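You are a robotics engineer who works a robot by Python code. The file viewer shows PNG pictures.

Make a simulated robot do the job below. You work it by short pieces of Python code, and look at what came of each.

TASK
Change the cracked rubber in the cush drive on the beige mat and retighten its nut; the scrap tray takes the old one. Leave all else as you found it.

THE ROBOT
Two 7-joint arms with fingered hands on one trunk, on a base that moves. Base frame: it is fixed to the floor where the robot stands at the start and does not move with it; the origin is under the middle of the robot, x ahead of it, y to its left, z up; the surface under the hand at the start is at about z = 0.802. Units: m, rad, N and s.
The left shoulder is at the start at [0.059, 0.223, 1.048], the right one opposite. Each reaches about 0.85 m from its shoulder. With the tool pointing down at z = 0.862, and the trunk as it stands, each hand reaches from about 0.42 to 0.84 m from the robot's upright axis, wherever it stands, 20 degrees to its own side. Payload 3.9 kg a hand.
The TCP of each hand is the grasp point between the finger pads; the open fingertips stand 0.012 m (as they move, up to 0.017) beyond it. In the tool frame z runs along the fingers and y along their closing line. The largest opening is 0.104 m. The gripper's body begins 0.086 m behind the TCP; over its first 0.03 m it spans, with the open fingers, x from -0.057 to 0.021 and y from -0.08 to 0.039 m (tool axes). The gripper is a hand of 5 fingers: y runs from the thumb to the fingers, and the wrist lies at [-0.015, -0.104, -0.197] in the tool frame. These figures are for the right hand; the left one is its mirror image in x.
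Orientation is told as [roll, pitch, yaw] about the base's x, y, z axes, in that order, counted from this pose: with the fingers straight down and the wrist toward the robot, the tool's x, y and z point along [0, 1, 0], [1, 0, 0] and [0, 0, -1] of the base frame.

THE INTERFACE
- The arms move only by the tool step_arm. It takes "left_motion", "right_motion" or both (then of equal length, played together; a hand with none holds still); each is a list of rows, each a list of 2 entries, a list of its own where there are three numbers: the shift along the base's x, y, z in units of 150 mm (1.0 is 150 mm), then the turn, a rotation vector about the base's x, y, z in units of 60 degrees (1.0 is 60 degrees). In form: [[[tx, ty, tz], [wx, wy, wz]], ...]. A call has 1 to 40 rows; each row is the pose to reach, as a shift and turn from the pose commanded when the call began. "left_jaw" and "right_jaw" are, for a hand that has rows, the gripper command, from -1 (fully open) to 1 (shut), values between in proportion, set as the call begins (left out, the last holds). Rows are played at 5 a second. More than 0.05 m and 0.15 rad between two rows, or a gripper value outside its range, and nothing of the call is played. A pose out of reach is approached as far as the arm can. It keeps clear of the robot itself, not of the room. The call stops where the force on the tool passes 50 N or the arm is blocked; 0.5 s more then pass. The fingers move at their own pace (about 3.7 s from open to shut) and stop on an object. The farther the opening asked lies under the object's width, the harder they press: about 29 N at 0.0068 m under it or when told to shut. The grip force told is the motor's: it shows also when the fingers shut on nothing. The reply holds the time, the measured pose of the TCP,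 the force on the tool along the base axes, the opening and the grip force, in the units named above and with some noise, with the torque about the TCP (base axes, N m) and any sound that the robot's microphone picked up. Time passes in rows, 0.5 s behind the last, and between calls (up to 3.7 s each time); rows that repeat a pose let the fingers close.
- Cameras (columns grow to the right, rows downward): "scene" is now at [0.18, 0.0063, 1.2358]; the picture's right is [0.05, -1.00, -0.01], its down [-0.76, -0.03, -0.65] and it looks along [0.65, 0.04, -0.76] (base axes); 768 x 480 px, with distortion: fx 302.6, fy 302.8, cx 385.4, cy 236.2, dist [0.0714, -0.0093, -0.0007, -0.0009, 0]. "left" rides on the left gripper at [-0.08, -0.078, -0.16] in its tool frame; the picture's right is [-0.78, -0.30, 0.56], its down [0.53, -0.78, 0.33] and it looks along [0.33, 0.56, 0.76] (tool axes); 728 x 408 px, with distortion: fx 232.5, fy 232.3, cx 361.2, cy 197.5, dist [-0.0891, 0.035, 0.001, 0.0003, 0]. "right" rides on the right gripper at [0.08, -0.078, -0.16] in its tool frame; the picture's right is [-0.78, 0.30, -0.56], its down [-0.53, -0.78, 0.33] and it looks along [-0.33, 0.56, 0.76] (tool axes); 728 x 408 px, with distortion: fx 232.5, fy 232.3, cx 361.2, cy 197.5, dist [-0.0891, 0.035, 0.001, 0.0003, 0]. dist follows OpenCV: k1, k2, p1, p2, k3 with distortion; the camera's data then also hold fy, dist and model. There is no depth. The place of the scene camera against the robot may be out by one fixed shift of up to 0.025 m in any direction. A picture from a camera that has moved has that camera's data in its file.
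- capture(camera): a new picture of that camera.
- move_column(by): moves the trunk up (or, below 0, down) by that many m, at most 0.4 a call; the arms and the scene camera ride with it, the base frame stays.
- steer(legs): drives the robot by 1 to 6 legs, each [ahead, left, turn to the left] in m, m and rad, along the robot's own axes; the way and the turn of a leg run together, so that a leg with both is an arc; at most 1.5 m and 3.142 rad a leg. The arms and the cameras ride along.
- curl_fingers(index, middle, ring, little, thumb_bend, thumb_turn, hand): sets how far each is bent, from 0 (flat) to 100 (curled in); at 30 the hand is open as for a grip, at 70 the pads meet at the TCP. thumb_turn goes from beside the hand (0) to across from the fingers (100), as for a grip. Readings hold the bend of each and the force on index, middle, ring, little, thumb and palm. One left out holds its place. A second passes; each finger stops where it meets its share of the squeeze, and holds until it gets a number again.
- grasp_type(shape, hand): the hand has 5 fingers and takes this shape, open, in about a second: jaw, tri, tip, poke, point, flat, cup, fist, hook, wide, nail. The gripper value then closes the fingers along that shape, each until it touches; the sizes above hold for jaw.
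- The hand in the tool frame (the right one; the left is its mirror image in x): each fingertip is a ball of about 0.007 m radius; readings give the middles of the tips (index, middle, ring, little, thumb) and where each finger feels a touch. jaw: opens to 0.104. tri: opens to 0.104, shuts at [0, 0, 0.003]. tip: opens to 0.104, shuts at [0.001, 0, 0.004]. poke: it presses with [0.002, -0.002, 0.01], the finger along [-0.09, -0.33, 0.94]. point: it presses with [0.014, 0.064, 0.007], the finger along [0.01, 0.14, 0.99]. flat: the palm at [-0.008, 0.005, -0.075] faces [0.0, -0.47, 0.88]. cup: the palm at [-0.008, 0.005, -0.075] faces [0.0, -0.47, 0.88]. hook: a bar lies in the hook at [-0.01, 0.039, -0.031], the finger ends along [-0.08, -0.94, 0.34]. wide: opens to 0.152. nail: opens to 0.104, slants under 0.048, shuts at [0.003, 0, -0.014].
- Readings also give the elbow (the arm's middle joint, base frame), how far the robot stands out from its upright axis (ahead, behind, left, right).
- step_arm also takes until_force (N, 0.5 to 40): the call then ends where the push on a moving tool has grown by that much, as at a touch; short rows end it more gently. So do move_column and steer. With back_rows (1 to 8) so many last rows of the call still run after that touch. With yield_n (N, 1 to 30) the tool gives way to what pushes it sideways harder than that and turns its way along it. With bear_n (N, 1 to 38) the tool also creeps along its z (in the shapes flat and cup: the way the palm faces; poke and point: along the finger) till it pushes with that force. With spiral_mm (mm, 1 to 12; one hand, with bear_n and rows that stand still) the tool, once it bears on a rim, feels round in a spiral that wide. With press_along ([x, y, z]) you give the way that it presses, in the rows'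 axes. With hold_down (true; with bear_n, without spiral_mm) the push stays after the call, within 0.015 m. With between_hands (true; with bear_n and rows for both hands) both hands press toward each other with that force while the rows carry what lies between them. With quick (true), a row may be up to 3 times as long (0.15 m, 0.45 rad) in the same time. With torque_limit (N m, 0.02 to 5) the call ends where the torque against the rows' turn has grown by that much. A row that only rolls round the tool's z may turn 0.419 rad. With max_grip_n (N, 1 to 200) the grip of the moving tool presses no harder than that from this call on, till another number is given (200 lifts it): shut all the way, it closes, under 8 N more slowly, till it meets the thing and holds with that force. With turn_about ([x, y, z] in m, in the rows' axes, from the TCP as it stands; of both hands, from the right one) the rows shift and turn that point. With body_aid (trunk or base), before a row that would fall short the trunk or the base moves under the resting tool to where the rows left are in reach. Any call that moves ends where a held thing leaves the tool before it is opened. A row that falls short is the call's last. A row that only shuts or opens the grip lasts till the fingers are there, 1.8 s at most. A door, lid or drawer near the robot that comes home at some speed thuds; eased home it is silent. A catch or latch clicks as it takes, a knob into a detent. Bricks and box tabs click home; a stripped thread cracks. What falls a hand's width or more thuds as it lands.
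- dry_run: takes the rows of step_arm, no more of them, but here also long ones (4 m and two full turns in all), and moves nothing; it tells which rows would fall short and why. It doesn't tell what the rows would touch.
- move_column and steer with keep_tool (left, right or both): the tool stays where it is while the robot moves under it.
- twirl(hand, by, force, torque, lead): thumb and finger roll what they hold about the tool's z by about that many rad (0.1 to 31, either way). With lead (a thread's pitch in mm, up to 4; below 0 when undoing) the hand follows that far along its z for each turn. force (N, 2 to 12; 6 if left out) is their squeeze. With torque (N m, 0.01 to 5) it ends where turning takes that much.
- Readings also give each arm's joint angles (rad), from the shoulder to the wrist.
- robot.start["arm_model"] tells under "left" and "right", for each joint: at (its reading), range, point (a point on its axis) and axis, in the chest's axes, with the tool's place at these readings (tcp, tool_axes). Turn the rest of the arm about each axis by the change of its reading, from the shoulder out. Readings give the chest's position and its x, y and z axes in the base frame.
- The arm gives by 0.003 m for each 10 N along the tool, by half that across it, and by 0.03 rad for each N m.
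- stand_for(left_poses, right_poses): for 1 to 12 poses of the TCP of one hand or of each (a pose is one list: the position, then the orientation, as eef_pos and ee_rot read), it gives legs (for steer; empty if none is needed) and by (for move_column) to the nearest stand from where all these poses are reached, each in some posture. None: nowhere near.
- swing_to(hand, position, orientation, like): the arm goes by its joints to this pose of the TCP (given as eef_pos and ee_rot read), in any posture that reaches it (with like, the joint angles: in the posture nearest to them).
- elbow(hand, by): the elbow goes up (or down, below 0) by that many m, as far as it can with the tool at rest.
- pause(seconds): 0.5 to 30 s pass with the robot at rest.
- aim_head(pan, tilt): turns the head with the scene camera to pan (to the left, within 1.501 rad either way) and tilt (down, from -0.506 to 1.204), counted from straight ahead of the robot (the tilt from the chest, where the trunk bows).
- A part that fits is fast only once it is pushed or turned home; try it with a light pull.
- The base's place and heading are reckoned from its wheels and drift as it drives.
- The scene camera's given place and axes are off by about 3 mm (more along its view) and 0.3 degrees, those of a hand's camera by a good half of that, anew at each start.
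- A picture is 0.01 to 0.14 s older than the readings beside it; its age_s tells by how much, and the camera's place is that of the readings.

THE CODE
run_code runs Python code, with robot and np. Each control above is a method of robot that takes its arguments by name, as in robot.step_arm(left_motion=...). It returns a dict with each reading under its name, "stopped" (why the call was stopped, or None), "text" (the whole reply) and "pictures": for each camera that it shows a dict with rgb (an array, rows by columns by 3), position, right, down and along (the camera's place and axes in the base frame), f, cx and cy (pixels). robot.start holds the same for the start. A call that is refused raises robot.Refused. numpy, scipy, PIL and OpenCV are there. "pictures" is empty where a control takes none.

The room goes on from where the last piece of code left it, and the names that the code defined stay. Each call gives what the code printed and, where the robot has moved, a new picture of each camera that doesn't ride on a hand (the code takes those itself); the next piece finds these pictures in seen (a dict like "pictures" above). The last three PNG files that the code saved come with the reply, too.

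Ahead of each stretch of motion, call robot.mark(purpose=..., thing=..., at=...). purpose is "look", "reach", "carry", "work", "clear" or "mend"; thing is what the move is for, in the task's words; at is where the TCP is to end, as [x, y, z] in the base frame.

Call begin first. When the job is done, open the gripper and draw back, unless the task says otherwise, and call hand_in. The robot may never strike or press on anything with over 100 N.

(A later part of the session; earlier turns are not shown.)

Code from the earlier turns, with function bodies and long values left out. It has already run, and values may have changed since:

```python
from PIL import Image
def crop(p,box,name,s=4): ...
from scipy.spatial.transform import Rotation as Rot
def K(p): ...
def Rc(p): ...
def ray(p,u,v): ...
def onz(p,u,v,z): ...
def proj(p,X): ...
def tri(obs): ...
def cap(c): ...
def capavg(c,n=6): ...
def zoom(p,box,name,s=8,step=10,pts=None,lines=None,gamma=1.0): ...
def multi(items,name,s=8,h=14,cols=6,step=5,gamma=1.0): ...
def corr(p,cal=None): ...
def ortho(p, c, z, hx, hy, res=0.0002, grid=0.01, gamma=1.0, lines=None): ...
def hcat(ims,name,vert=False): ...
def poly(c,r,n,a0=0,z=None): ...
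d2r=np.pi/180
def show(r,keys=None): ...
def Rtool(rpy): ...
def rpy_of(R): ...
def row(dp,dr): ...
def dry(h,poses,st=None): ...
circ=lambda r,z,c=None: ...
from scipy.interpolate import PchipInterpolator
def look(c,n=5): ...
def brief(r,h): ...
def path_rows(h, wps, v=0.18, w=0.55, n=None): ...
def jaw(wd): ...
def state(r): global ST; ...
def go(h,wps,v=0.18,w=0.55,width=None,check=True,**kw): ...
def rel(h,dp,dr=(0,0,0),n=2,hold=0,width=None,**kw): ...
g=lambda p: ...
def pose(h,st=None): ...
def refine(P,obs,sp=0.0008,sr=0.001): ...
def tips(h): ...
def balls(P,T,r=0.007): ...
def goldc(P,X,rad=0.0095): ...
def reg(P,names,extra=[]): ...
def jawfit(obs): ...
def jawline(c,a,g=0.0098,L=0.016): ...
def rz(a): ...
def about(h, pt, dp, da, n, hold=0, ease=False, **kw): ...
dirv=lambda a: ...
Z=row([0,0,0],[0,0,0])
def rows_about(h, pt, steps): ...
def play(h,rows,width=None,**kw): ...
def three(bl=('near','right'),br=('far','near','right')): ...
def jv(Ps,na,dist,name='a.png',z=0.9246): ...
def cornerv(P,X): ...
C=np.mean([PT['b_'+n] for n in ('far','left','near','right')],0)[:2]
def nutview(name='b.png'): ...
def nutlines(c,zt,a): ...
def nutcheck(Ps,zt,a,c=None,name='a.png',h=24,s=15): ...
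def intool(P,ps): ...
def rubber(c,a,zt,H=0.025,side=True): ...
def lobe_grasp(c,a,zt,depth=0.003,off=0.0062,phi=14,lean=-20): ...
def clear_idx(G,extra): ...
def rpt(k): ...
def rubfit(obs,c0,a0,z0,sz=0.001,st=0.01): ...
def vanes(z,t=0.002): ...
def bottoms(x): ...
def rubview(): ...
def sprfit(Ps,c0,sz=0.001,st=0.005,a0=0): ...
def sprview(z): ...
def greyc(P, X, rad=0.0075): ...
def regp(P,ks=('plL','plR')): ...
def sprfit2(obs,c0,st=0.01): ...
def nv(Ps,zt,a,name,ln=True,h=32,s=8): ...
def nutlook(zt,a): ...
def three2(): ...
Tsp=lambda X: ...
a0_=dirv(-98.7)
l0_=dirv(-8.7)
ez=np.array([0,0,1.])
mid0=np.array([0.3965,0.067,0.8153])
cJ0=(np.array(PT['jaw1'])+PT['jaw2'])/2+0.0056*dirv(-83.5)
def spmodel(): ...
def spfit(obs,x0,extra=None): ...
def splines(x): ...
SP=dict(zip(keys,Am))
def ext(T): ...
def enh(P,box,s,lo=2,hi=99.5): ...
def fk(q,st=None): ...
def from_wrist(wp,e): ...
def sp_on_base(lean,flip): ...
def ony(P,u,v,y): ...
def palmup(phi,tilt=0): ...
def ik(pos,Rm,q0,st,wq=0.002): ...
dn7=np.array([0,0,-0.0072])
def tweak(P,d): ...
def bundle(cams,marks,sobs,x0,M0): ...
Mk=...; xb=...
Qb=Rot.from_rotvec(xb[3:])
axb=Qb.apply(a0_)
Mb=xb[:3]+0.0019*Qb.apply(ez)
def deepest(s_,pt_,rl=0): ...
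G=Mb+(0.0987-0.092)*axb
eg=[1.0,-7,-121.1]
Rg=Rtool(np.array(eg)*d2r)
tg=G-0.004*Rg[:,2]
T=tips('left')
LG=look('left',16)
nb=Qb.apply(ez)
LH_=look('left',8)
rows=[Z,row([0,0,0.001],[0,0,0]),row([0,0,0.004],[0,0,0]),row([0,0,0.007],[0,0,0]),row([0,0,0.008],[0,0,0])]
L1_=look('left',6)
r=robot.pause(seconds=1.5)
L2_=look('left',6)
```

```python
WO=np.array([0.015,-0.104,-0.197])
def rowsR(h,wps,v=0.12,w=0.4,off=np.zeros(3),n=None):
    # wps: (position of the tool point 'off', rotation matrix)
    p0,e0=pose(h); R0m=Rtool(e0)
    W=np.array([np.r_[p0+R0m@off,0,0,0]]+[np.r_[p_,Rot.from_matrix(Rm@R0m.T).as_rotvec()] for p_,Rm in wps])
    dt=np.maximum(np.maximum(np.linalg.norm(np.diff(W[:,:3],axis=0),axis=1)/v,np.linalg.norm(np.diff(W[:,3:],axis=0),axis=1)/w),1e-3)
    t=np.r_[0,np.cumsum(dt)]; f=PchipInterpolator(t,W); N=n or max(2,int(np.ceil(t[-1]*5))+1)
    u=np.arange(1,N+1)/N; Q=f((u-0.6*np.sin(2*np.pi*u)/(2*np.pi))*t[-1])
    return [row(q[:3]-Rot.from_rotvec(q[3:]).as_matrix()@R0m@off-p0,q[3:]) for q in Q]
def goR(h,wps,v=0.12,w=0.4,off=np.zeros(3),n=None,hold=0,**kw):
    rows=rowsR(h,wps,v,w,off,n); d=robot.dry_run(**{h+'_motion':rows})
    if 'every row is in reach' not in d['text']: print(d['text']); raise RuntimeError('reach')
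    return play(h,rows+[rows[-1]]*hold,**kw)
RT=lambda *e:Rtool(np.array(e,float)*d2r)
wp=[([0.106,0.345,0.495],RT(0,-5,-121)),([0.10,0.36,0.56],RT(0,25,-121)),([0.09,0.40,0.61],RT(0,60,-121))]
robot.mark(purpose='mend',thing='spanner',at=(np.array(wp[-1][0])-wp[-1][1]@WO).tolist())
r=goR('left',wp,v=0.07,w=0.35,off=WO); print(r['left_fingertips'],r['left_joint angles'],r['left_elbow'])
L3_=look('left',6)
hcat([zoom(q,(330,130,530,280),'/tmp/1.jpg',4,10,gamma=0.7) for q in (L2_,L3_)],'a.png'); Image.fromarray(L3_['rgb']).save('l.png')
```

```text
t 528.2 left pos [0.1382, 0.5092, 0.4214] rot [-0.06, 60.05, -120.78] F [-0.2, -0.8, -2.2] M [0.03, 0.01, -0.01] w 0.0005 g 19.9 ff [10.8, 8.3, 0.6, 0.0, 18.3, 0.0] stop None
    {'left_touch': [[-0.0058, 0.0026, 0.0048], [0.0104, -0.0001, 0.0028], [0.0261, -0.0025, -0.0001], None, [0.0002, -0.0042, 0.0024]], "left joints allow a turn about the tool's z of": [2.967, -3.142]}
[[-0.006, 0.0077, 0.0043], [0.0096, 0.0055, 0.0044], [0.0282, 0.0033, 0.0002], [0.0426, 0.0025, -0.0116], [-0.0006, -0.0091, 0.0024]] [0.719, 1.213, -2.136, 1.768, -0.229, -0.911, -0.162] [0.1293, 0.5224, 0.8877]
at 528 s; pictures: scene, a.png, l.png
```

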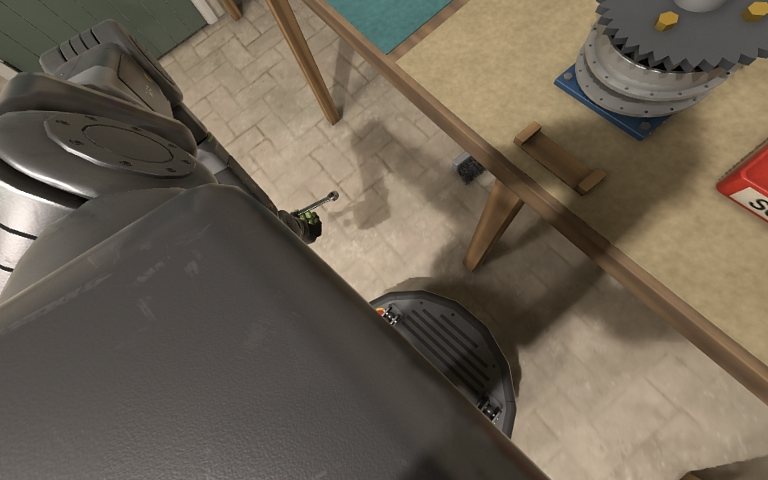

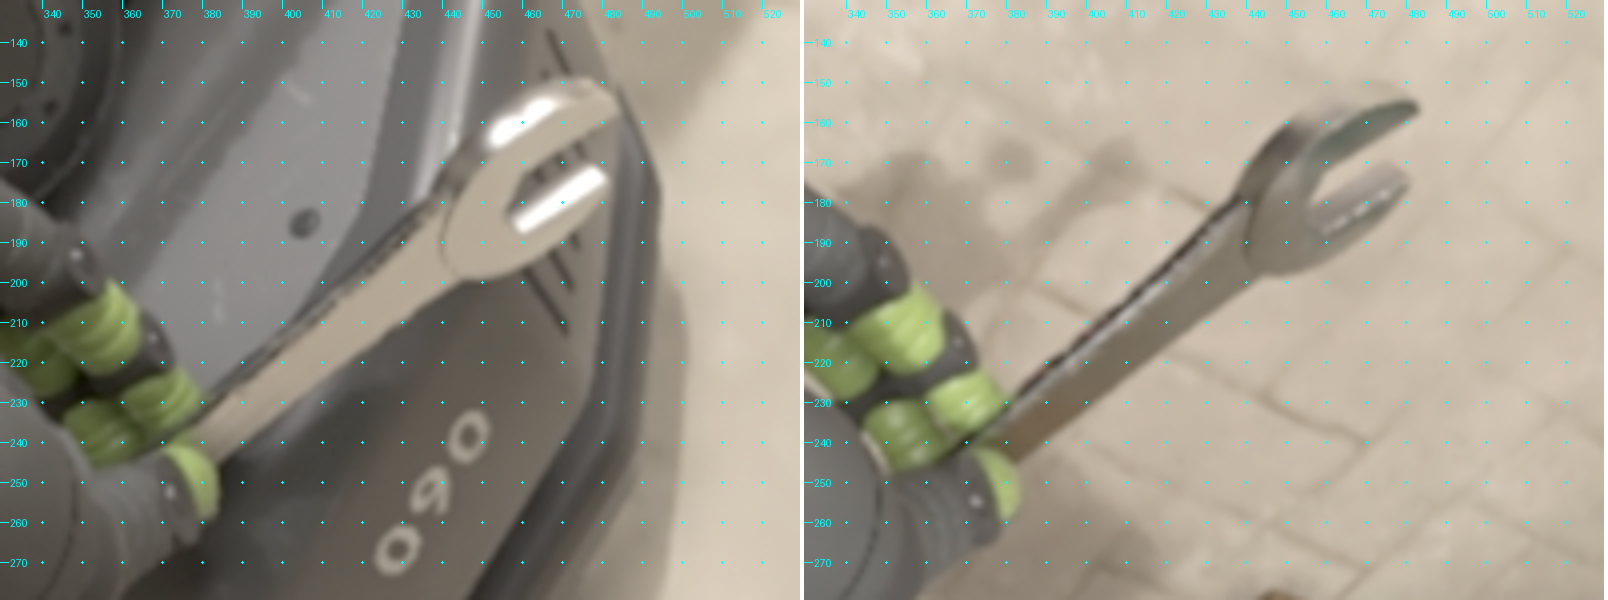

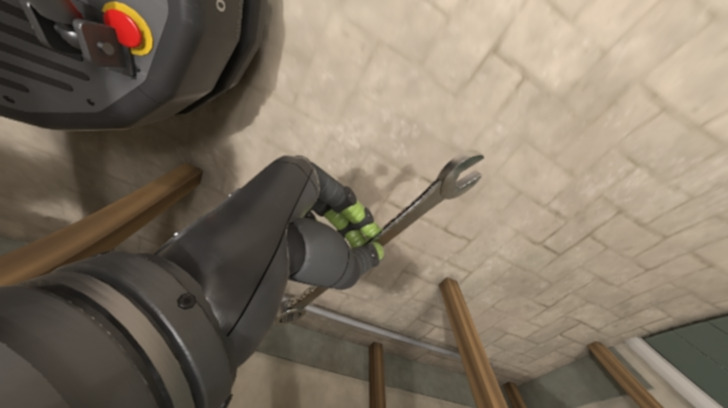

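```python
robot.mark(purpose='carry',thing='spanner',at=(pose('left')[0]+[0,0,0.1]).tolist())
r=robot.move_column(by=0.10,keep_tool='right'); state(r); brief(r,'left')
r=robot.aim_head(pan=0.051,tilt=0.684); state(r); print(r['chest position'],r['left_joint angles'])
PU=lambda phi,pt_=90:RT(0,pt_,phi-180)
tg=np.r_[C,0.965]-0.06*dirv(27)-0.092*dirv(42); wend=tg+PU(-48)@WO; print(tg,wend)
up=[([0.11,0.47,0.84],PU(59,75)),([0.13,0.52,1.00],PU(56,80)),([0.17,0.53,1.09],PU(45,80))]
rnd=[([0.26,0.46,1.11],PU(10,85)),([0.31,0.30,1.10],PU(-25,90)),(wend,PU(-48))]
print(robot.dry_run(left_motion=rowsR('left',up+rnd,off=WO,n=40))['text'])
```

```text
t 530.4 left pos [0.1371, 0.5083, 0.5204] rot [-0.23, 60.1, -120.84] F [0.4, -0.2, -1.4] M [-0.04, 0.0, -0.01] w 0.0005 g 19.3 ff [10.5, 8.2, 0.7, 0.0, 17.8, 0.0] stop None
    {'left_touch': [[-0.0061, 0.0031, 0.0041], [0.0106, 0.0, 0.0034], [0.0272, -0.0023, 0.0], None, [0.0002, -0.0042, 0.0037]]}
[-0.0052, 0.0007, 1.1214] [0.183, 1.211, -1.525, 1.698, -0.105, -0.834, -0.494]
[ 0.41027332 -0.02645505  0.965     ] [0.26730741 0.10990752 1.069     ]
every row is in reach
left fingertips at the last pose, as now bent (base frame): [[0.418, -0.025, 0.958], [0.402, -0.037, 0.961], [0.39, -0.044, 0.962], [0.37, -0.045, 0.962], [0.413, -0.028, 0.974]]
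at 532 s; pictures: scene
```

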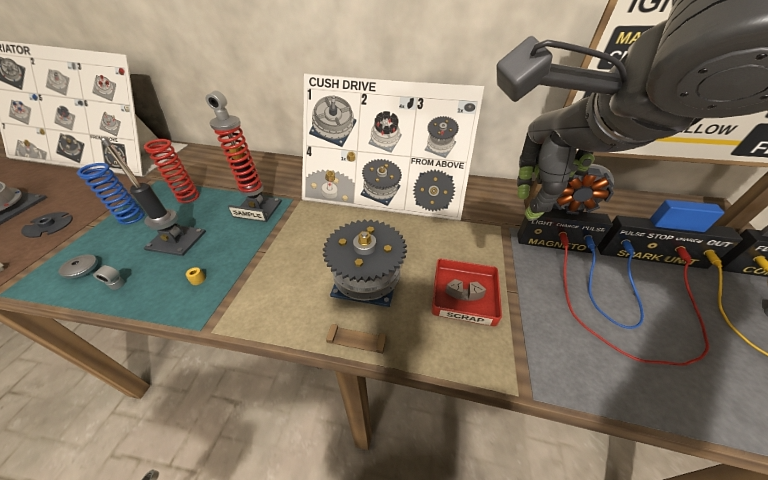

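```python
robot.mark(purpose='carry',thing='spanner',at=(np.array(up[-1][0])-up[-1][1]@WO).tolist())
r=goR('left',up,v=0.10,w=0.35,off=WO); print(r['left_joint angles'],r['left_elbow'])
L4_=look('left',6)
hcat([zoom(q,(330,130,530,280),'/tmp/1.jpg',4,10,gamma=0.7) for q in (L3_,L4_)],'a.png'); Image.fromarray(L4_['rgb']).save('l.png')
```

```text
t 536.8 left pos [0.2852, 0.6659, 0.9519] rot [0.92, 79.81, -133.9] F [0.1, 0.5, -2.4] M [-0.02, 0.0, 0.01] w 0.0008 g 20.2 ff [10.7, 6.5, 1.6, 0.1, 17.3, 0.0] stop None
    {'left_touch': [[-0.0063, 0.0029, 0.0043], [0.0112, 0.0004, 0.0028], [0.0266, -0.0028, 0.0002], None, [0.0008, -0.0041, 0.0026]], "left joints allow a turn about the tool's z of": [2.443, -5.061]}
[0.166, 2.4, -1.084, 2.143, 0.11, -0.328, -0.66] [0.0249, 0.4563, 1.3465]
at 537 s; pictures: scene, a.png, l.png
```

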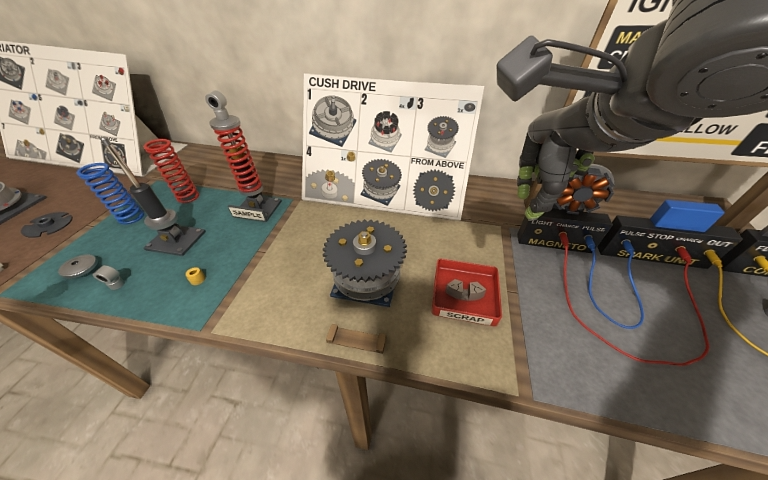

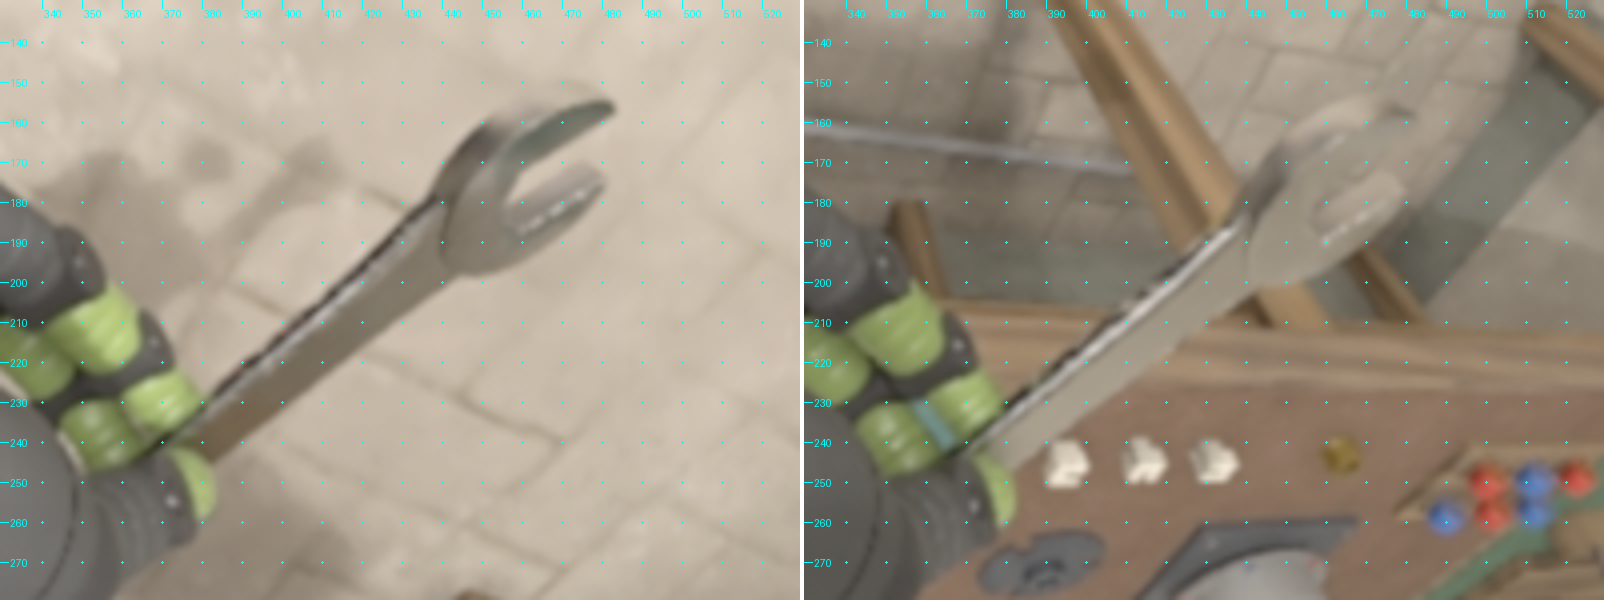

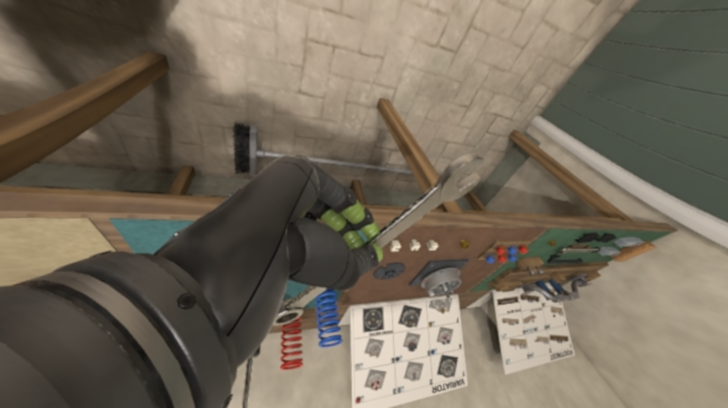

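```python
print(r['left_fingertips'])
L4_=look('left',20)
hcat([zoom(q,(350,205,420,275),'/tmp/1.jpg',9,5,gamma=0.9) for q in (L2_,L3_,L4_)],'a.png')
def st_(P):
    Q=dict(P); a=P['rgb'].astype(float); b=a[145:210,425:495]; Q['rgb']=np.clip((a-np.percentile(b,1))/(np.percentile(b,99)-np.percentile(b,1))*255,0,255).astype(np.uint8); return Q
hcat([zoom(st_(q),(425,145,495,210),'/tmp/1.jpg',9,5) for q in (L2_,L3_,L4_)],'b.png')
p,e=pose('left'); Rt=Rtool(e)
for X in ([-0.02,0.002,0.004],[-0.092,0.014,0.005]):
    u0=proj(L4_,p+Rt@X)[0]; print(u0.round(1),[(proj(L4_,p+Rt@(np.array(X)+0.001*np.eye(3)[i]))[0]-u0).round(2) for i in range(3)])
```

```text
[[-0.006, 0.0077, 0.0043], [0.0115, 0.0038, 0.0032], [0.0281, 0.004, 0.0004], [0.0426, 0.0025, -0.0116], [-0.0003, -0.0093, 0.0028]]
[389.3 228.2] [array([-1.01,  0.61]), array([-0.44, -1.04]), array([0.57, 0.28])]
[462.3 167.3] [array([-1.19,  0.76]), array([-0.71, -0.94]), array([0.29, 0.58])]
at 537 s; pictures: a.png, b.png
```

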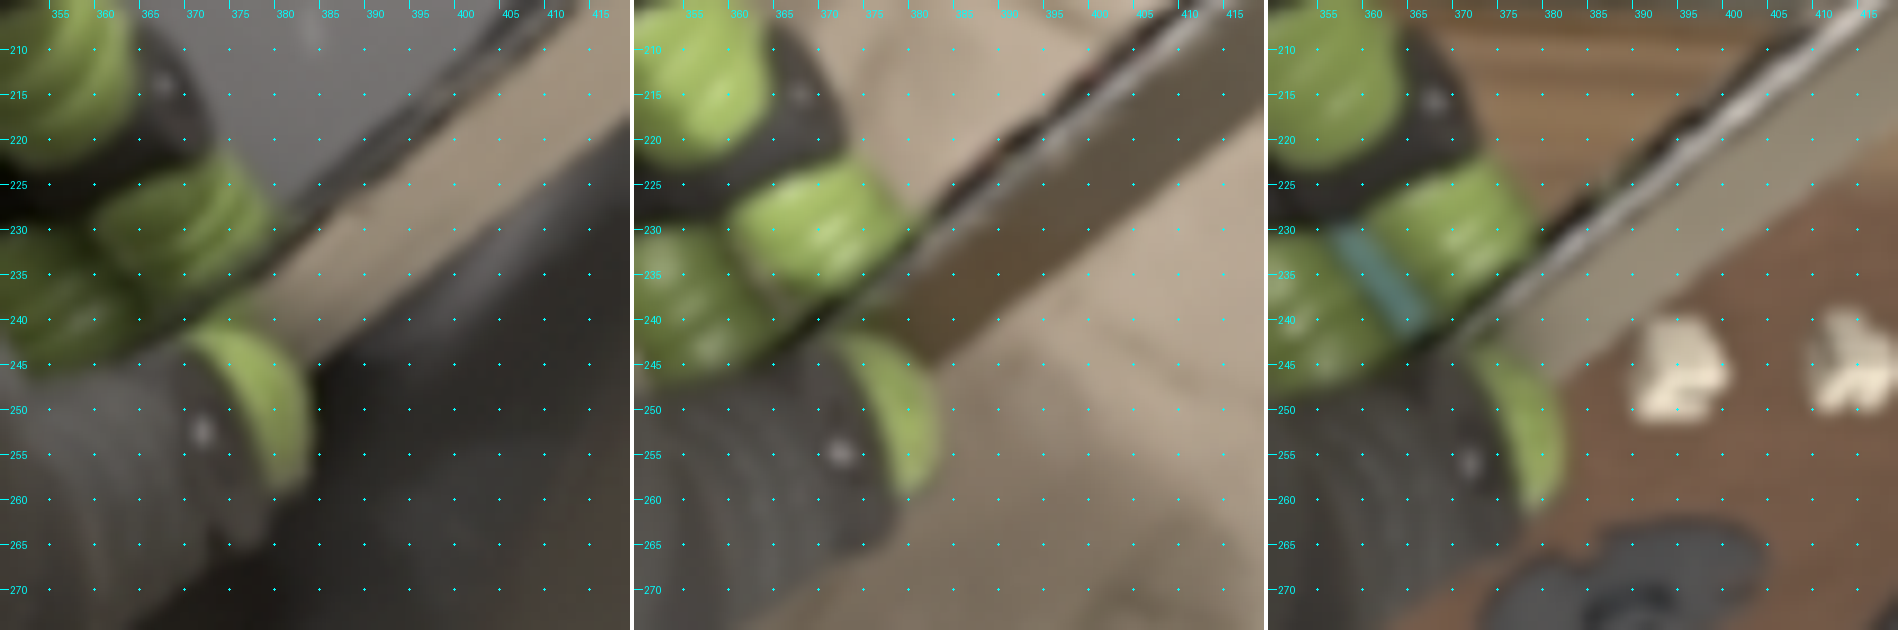

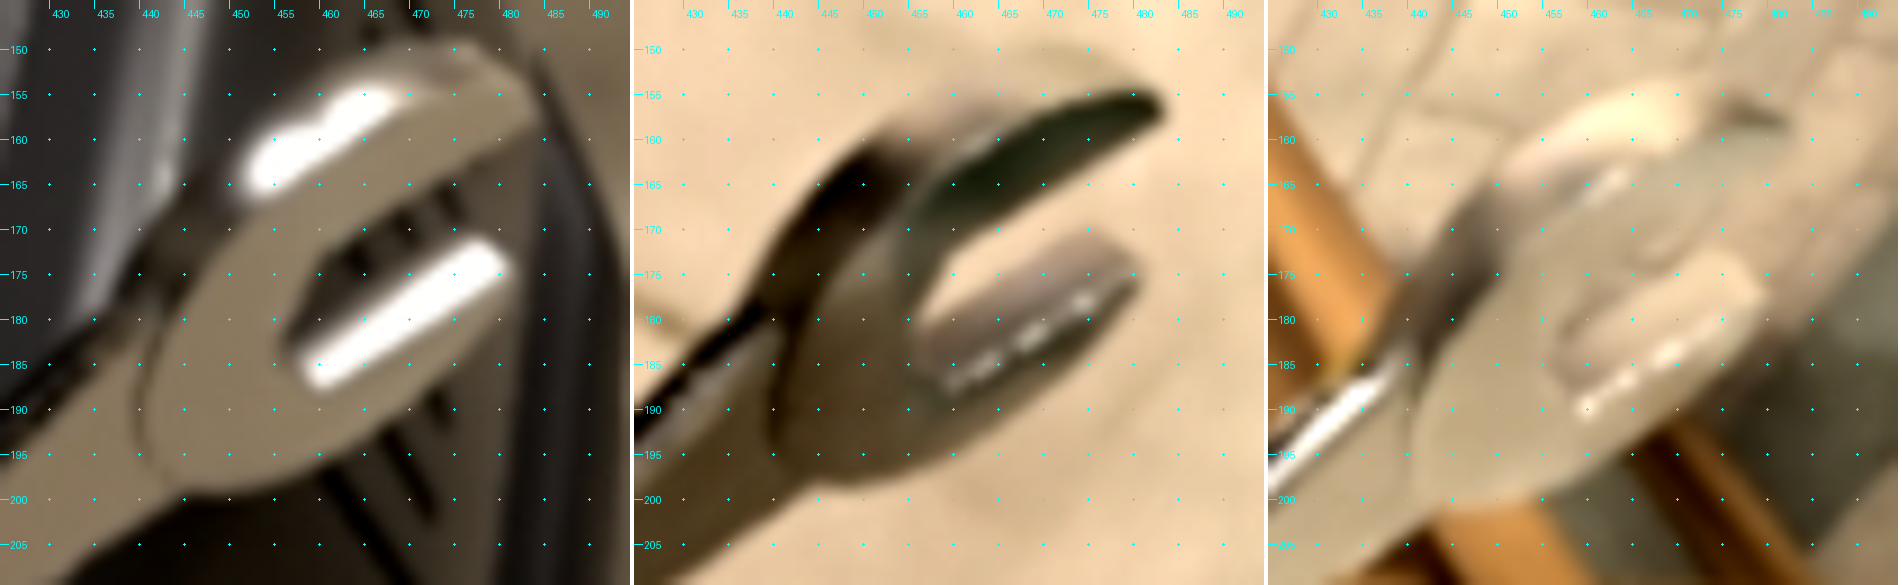

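```python
tg=np.r_[C,0.958]-0.052*dirv(27)-0.092*dirv(42); wend=tg+PU(-48)@WO
rnd=[([0.26,0.46,1.11],PU(10,85)),([0.31,0.30,1.10],PU(-25,90)),(wend,PU(-48))]
robot.mark(purpose='carry',thing='spanner',at=tg.tolist())
r=goR('left',rnd,v=0.10,w=0.33,off=WO); print(r['left_joint angles'],r['left_elbow'],r['left_fingertips'])
S,L,R=look('scene',12),look('left',12),look('right',12)
Image.fromarray(L['rgb']).save('l.png'); Image.fromarray(R['rgb']).save('r.png')
hcat([zoom(q,(330,130,530,280),'/tmp/1.jpg',4,10,gamma=0.7) for q in (L4_,L)],'a.png')
```

```text
t 545.8 left pos [0.4148, -0.0227, 0.9589] rot [-77.29, 89.95, 54.66] F [0.5, 0.8, -1.7] M [0.07, 0.04, -0.02] w 0.0005 g 20.2 ff [10.7, 6.3, 1.7, 0.1, 17.1, 0.1] stop None
    {'left_touch': [[-0.0058, 0.0021, 0.004], [0.0084, 0.0002, 0.0045], [0.0268, -0.0044, -0.0005], None, [-0.0002, -0.005, 0.0029]], "left joints allow a turn about the tool's z of": [1.92, -3.84]}
[1.061, 0.632, -1.187, 2.403, 0.602, -1.234, -2.363] [0.2661, 0.4015, 0.9697] [[-0.006, 0.0077, 0.0043], [0.0105, 0.0039, 0.0027], [0.0277, 0.0012, -0.0018], [0.0426, 0.0025, -0.0116], [-0.0006, -0.009, 0.003]]
at 546 s; pictures: scene, l.png, r.png, a.png
```

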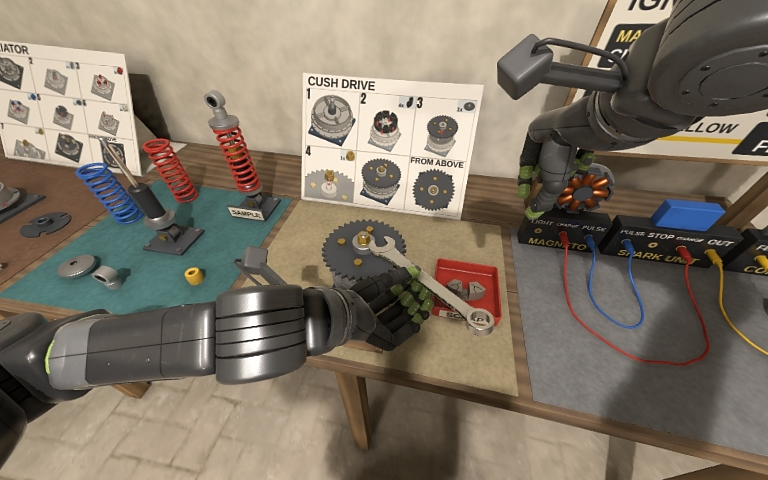

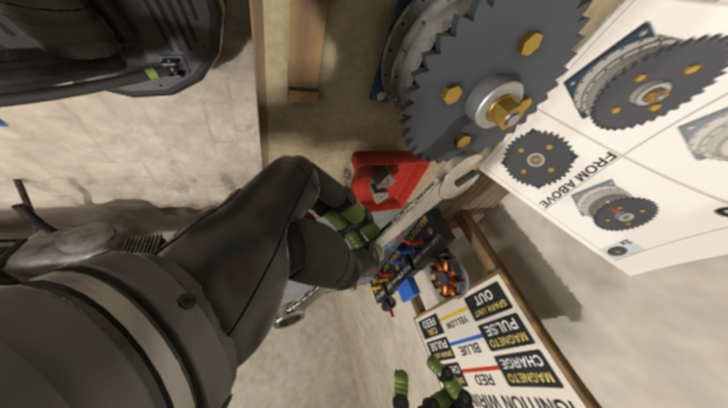

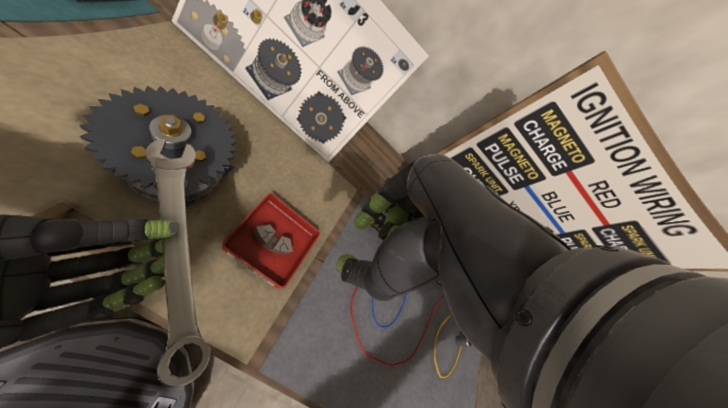

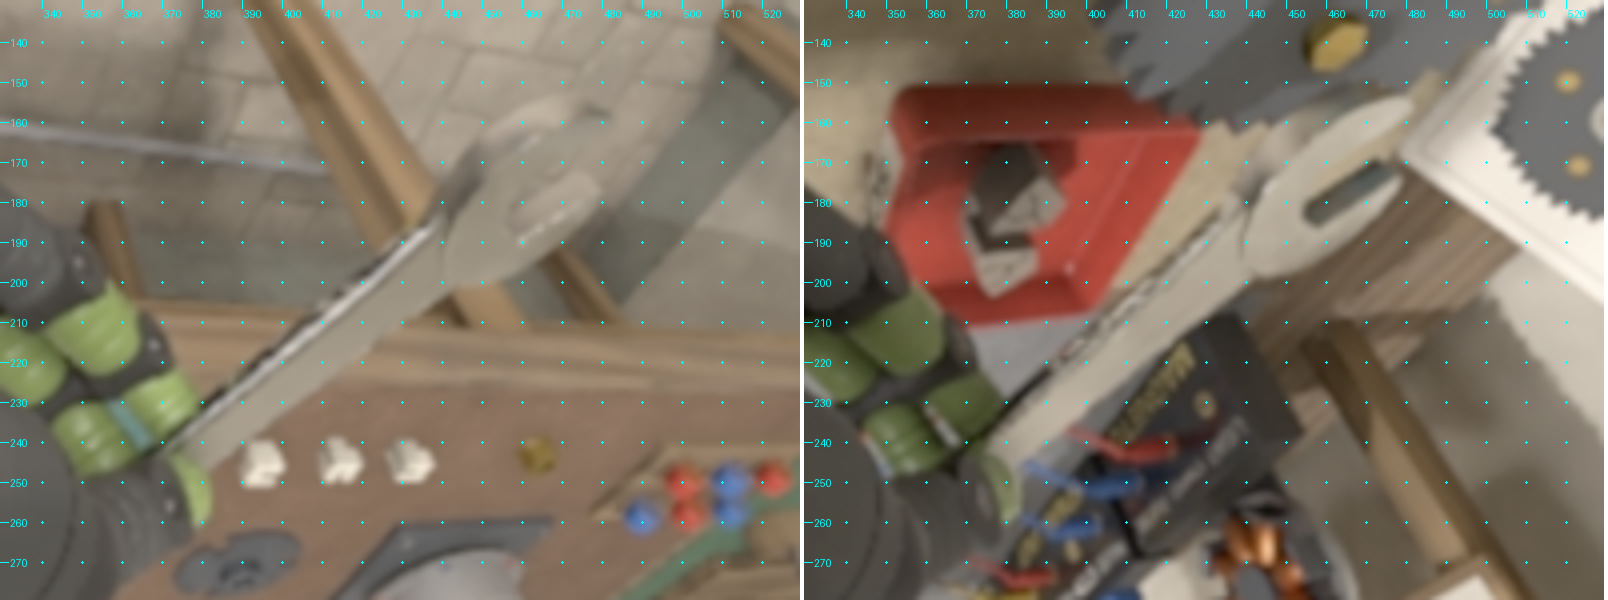

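```python
S=reg(S,['near','left']);L=reg(L,['near','left']);R=reg(R,['near','left','far'])
hcat([zoom(S,(352,222,402,272),'/tmp/1.jpg',13,5,gamma=0.8),zoom(L,(432,145,492,205),'/tmp/1.jpg',10,5,gamma=0.9),zoom(R,(140,110,205,175),'/tmp/1.jpg',10,5,gamma=0.8)],'a.png')
hcat([zoom(S,(460,300,500,340),'/tmp/1.jpg',12,5,gamma=0.8),zoom(L,(268,298,312,338),'/tmp/1.jpg',10,5,gamma=0.9),zoom(R,(150,325,220,395),'/tmp/1.jpg',7,5,gamma=0.8)],'b.png')
hcat([zoom(S,(375,250,445,325),'/tmp/1.jpg',11,10,gamma=0.7,pts=tips('left')),zoom(R,(95,195,215,315),'/tmp/1.jpg',7,10,gamma=0.7,pts=tips('left'))],'c.png')
```

```text
[array([357.4, 261.3]), array([341. , 240.6])]
refine [-0.0003 -0.0005 -0.0004 -0.0006  0.0007 -0.0001] [ 0.4 -0.2 -0.3  0.3]
[array([452.5,  94.9]), array([531.7,  44. ])]
refine [-0.0008  0.0014  0.0002 -0.0002  0.0009  0.0015] [ 0.3  1.  -0.3 -0.9]
[array([138.4, 151. ]), array([140.7, 108.4]), array([198.4, 116.5])]
refine [ 0.0004 -0.0014 -0.0009 -0.0015 -0.0005  0.0013] [ 1.1  0.4 -0.6  0.4 -0.5 -0.7]
at 546 s; pictures: a.png, b.png, c.png
```

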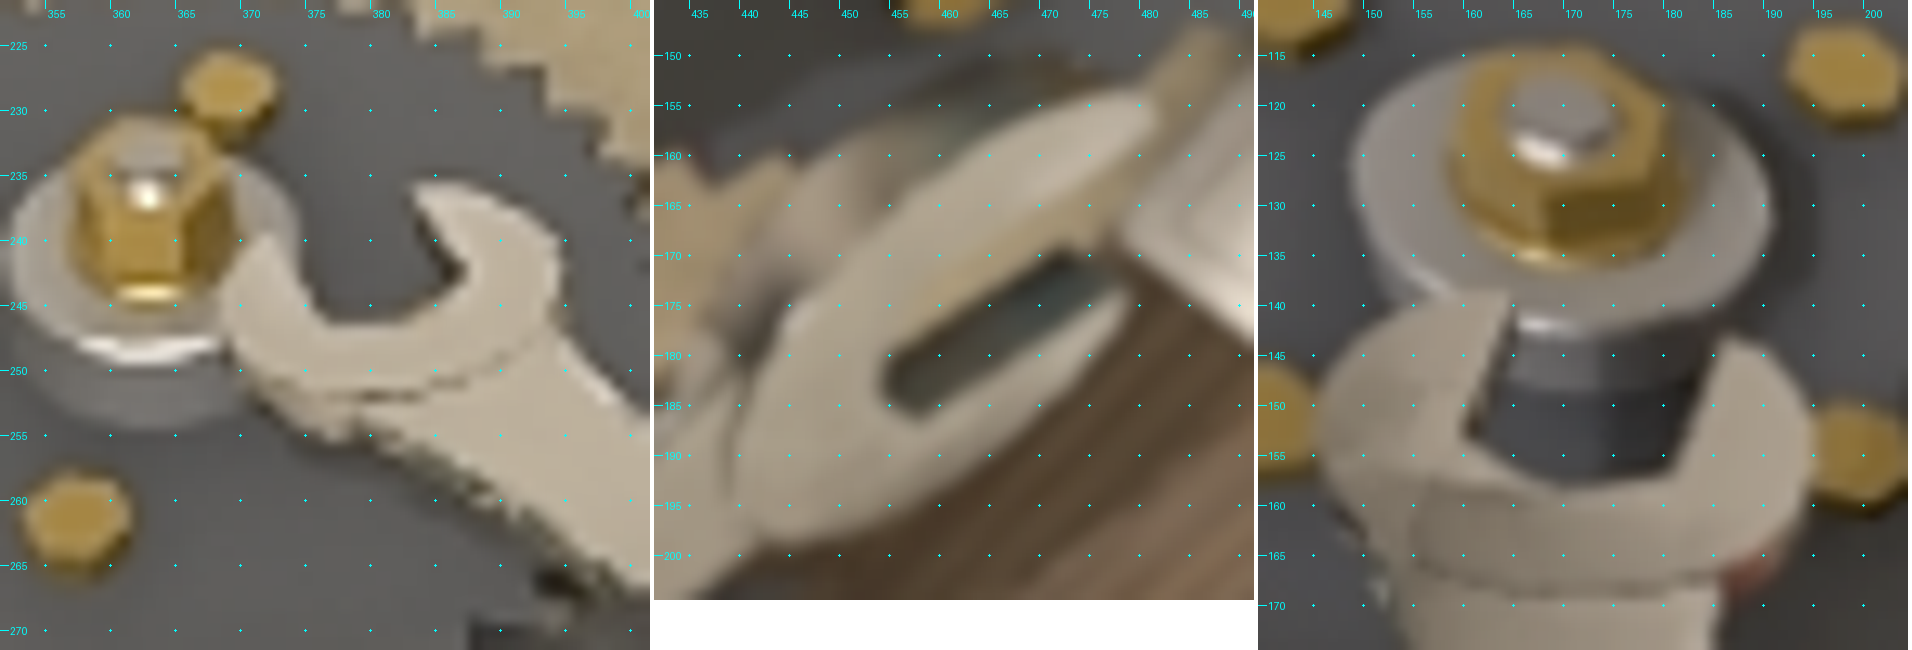

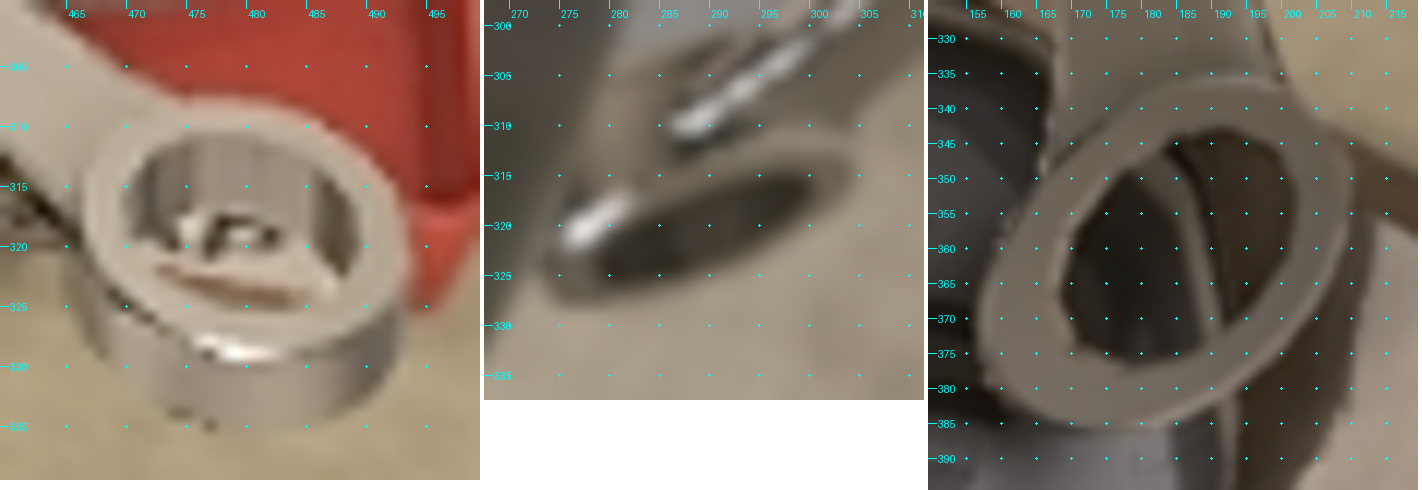

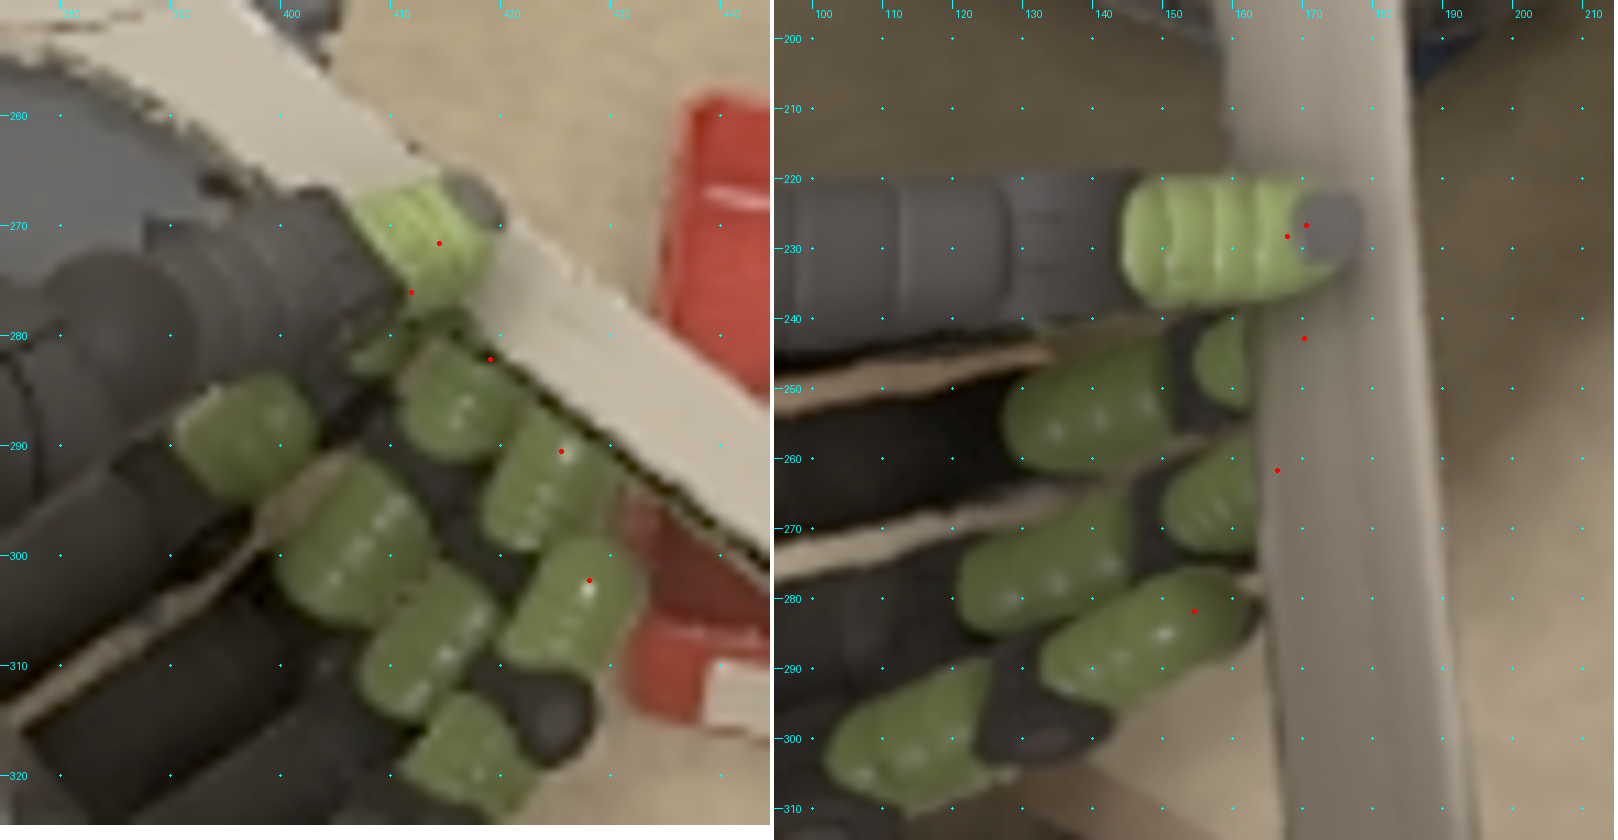

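```python
ob={'jaw2':[(S,376.3,246.4),(R,159.6,153.2),(L,457.8,171)],'jaw1':[(S,387.7,242.3),(R,181,157),(L,457.5,186.7)],'jaw4':[(S,372.4,239.3),(R,165,138.6),(L,482,156.5)],'jaw3':[(S,383,235.6),(R,185.6,142.5),(L,479,173)],'ring':[(S,479.8,318.3),(L,289,319.6),(R,185.2,359)]}
cj,aj=jawfit([ob[k] for k in ('jaw2','jaw1','jaw4','jaw3')]); print(tri(ob['ring']))
SB={k:SP[k]+(dn7 if k!='ring' else [0,0,-0.012]) for k in ob}
p,e=pose('left'); Rt=Rtool(e)
Q0=Rot.from_matrix(np.array([-Rt[:,0],Rt[:,2],Rt[:,1]]).T@np.array([a0_,l0_,ez]))
xs=spfit([(SB[k],*o) for k in ob for o in ob[k]],np.r_[p,Q0.as_rotvec()])
Re=Rot.from_rotvec(xs[3:]); hj=Re.apply(dirv(-83.5)); nup=-Re.apply(ez); cjf=Re.apply(cJ0+[0,0,-0.0075]-mid0)+xs[:3]
print('jaw',cjf.round(4),'heading',np.arctan2(hj[1],hj[0])/d2r,'nose up',np.arcsin(hj[2])/d2r,'left up',-nup@dirv(117)/d2r)
print('in tool: mid',(Rt.T@(xs[:3]+Re.apply([0,0,0.0019])-p)).round(4),'axis',(Rt.T@Re.apply(a0_)).round(3),'normal',(Rt.T@Re.apply(ez)).round(3))
nutcheck((S,L,R),0.9268,-33,name='a.png',h=24,s=13)
```

```text
[0.4822 0.0336 0.9482] [array([0. , 0.3]), array([0. , 0.2]), array([1. , 0.2])]
[0.4899 0.0157 0.9503] [array([-0.2,  0.4]), array([0.3, 0.3]), array([1.1, 0.4])]
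[0.5011 0.0422 0.9452] [array([-0.4,  0.2]), array([0.5, 0.2]), array([0.3, 0.4])]
[0.5089 0.0245 0.947 ] [array([-0.2,  0.3]), array([0.3, 0.5]), array([1.1, 0.3])]
heading 24.668921765174698 gap 0.0194912190078067 0.01923893887493773 centre [0.4911 0.027  0.9477] nut along 0.05199028593385313 across 0.015047283945303826
(array([ 0.33709257, -0.09859178,  0.98644446]), [array([-0.1,  0.1]), array([ 0.4, -0. ]), array([-0.1,  0.3])])
mid [ 0.415  -0.0343  0.9641] heading 39.446821752194396 slope -10.795489138711044 normal [-0.114 -0.156 -0.981] [ 0.1  0.5 -0.3  0.7  0.3  0.7 -0.7  0.6 -0.6  0.1  1.1 -0.6 -0.1  0.3
  0.7  0.6 -0.3  0.8 -0.2  0.5  0.   0.8  0.6  0.1 -0.3  0.   0.5 -0.2
 -0.2 -0. ]
jaw [0.4906 0.0271 0.9479] heading 24.03906325125226 nose up -9.69778492783698 left up -4.982453781080158
in tool: mid [ 0.0072 -0.003   0.0079] axis [-0.981  0.188  0.043] normal [0.19  0.981 0.04 ]
at 546 s; pictures: a.png
```

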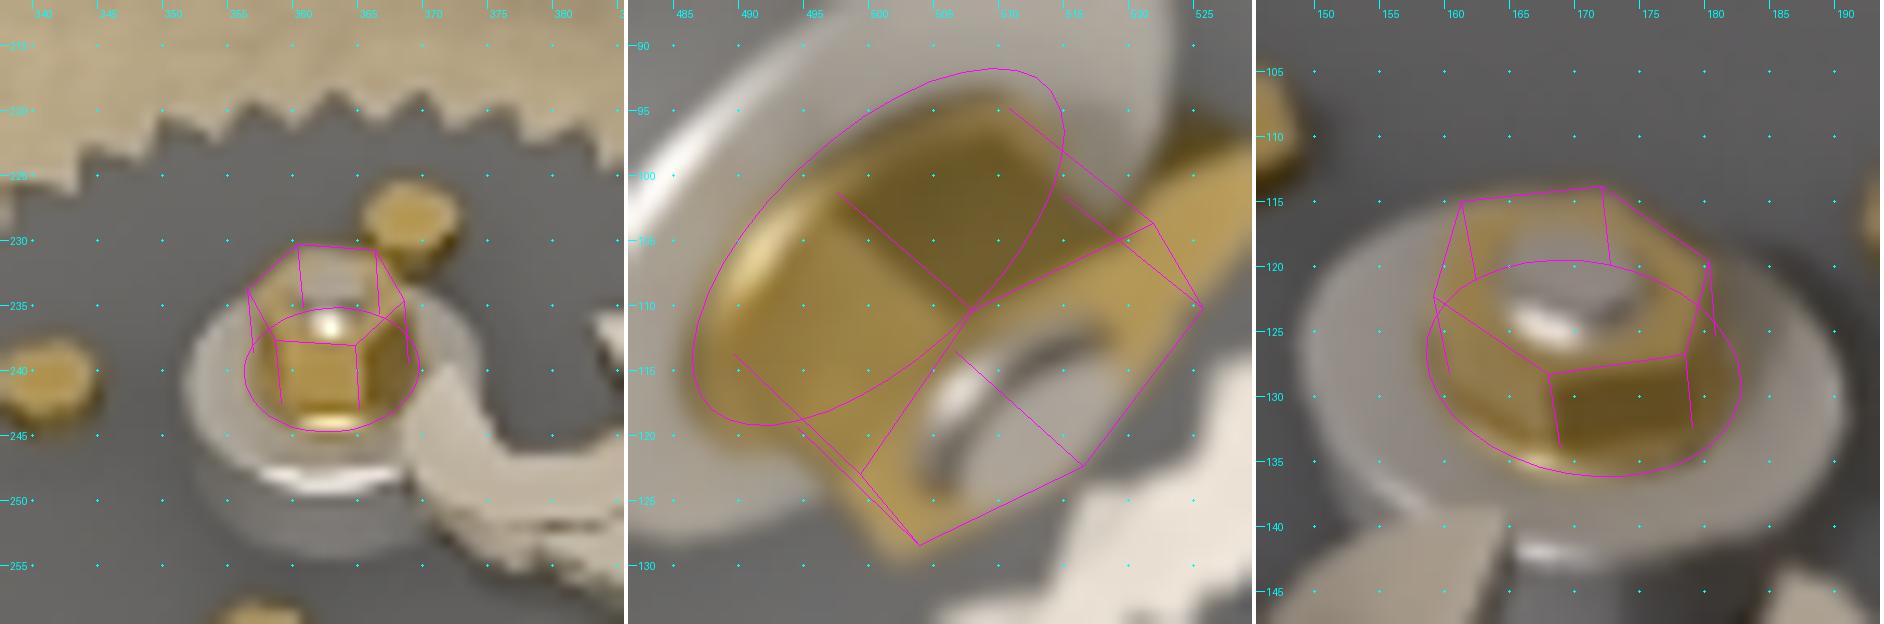

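```python
def jawframe(h_,n_): h_=h_/np.linalg.norm(h_); l_=np.cross(n_,h_); l_/=np.linalg.norm(l_); return np.array([h_,l_,np.cross(h_,l_)]).T
nd=6*d2r; ht=np.cos(nd)*dirv(26.8)-np.sin(nd)*ez; nt=np.sin(nd)*dirv(26.8)+np.cos(nd)*ez
dR=jawframe(ht,nt)@jawframe(hj,nup).T; offJ=Rt.T@(cjf-p); print(offJ,Rot.from_matrix(dR).as_rotvec()/d2r)
wp=[(np.r_[C,0.931]-0.042*dirv(27),dR@Rt),(np.r_[C,0.9258]-0.027*dirv(27),dR@Rt)]
robot.mark(purpose='carry',thing='spanner',at=(wp[-1][0]-wp[-1][1]@offJ).tolist())
r=goR('left',wp,v=0.035,w=0.15,off=offJ,hold=1); print(r['left_joint angles'],r['left_elbow'],r['left_fingertips'])
def three3(): return reg(look('scene',14),['near','left']),reg(look('left',12),['near','left']),reg(look('right',14),['near','left','far'])
S,L,R=three3()
jv((S,L,R),207,0.027,z=0.9255)
hcat([zoom(L,(420,110,540,210),'/tmp/1.jpg',7,10,gamma=0.8),zoom(R,(130,100,220,190),'/tmp/1.jpg',8,10,gamma=0.8)],'b.png')
```

```text
[-0.09040481  0.01149339  0.01269526] [ 6.5032128  -1.0005151   2.00744372]
t 547.7 left pos [0.4355, -0.0033, 0.9292] rot [-52.25, 83.59, 81.13] F [-0.3, -0.3, -2.1] M [-0.02, 0.03, 0.01] w 0.0005 g 20.0 ff [10.7, 6.3, 1.7, 0.1, 17.1, 0.0] stop None
    {'left_touch': [[-0.0059, 0.0021, 0.0038], [0.0086, 0.0, 0.0041], [0.0265, -0.0037, 0.001], None, [-0.0004, -0.005, 0.0026]], "left joints allow a turn about the tool's z of": [1.92, -4.014]}
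[1.066, 0.665, -1.239, 2.351, 0.572, -1.241, -2.424] [0.261, 0.4109, 0.9716] [[-0.006, 0.0077, 0.0043], [0.0105, 0.0039, 0.0027], [0.0277, 0.0012, -0.0018], [0.0426, 0.0025, -0.0116], [-0.0006, -0.009, 0.003]]
[array([357.3, 261.4]), array([341.1, 240.6])]
refine [-0.0003 -0.0006 -0.0004 -0.0006  0.0006 -0.0001] [ 0.5 -0.2 -0.4  0.4]
[array([434.2, 140.4]), array([506.4,  91.9])]
refine [-0.0009  0.0003 -0.0003 -0.0005  0.0011  0.0009] [ 0.4  0.8 -0.4 -0.8]
[array([138.1, 151. ]), array([140.9, 108.4]), array([198.5, 116.4])]
refine [ 0.0006 -0.0015 -0.001  -0.0015 -0.0006  0.0015] [ 1.4  0.4 -0.8  0.3 -0.6 -0.7]
at 548 s; pictures: scene, a.png, b.png
```

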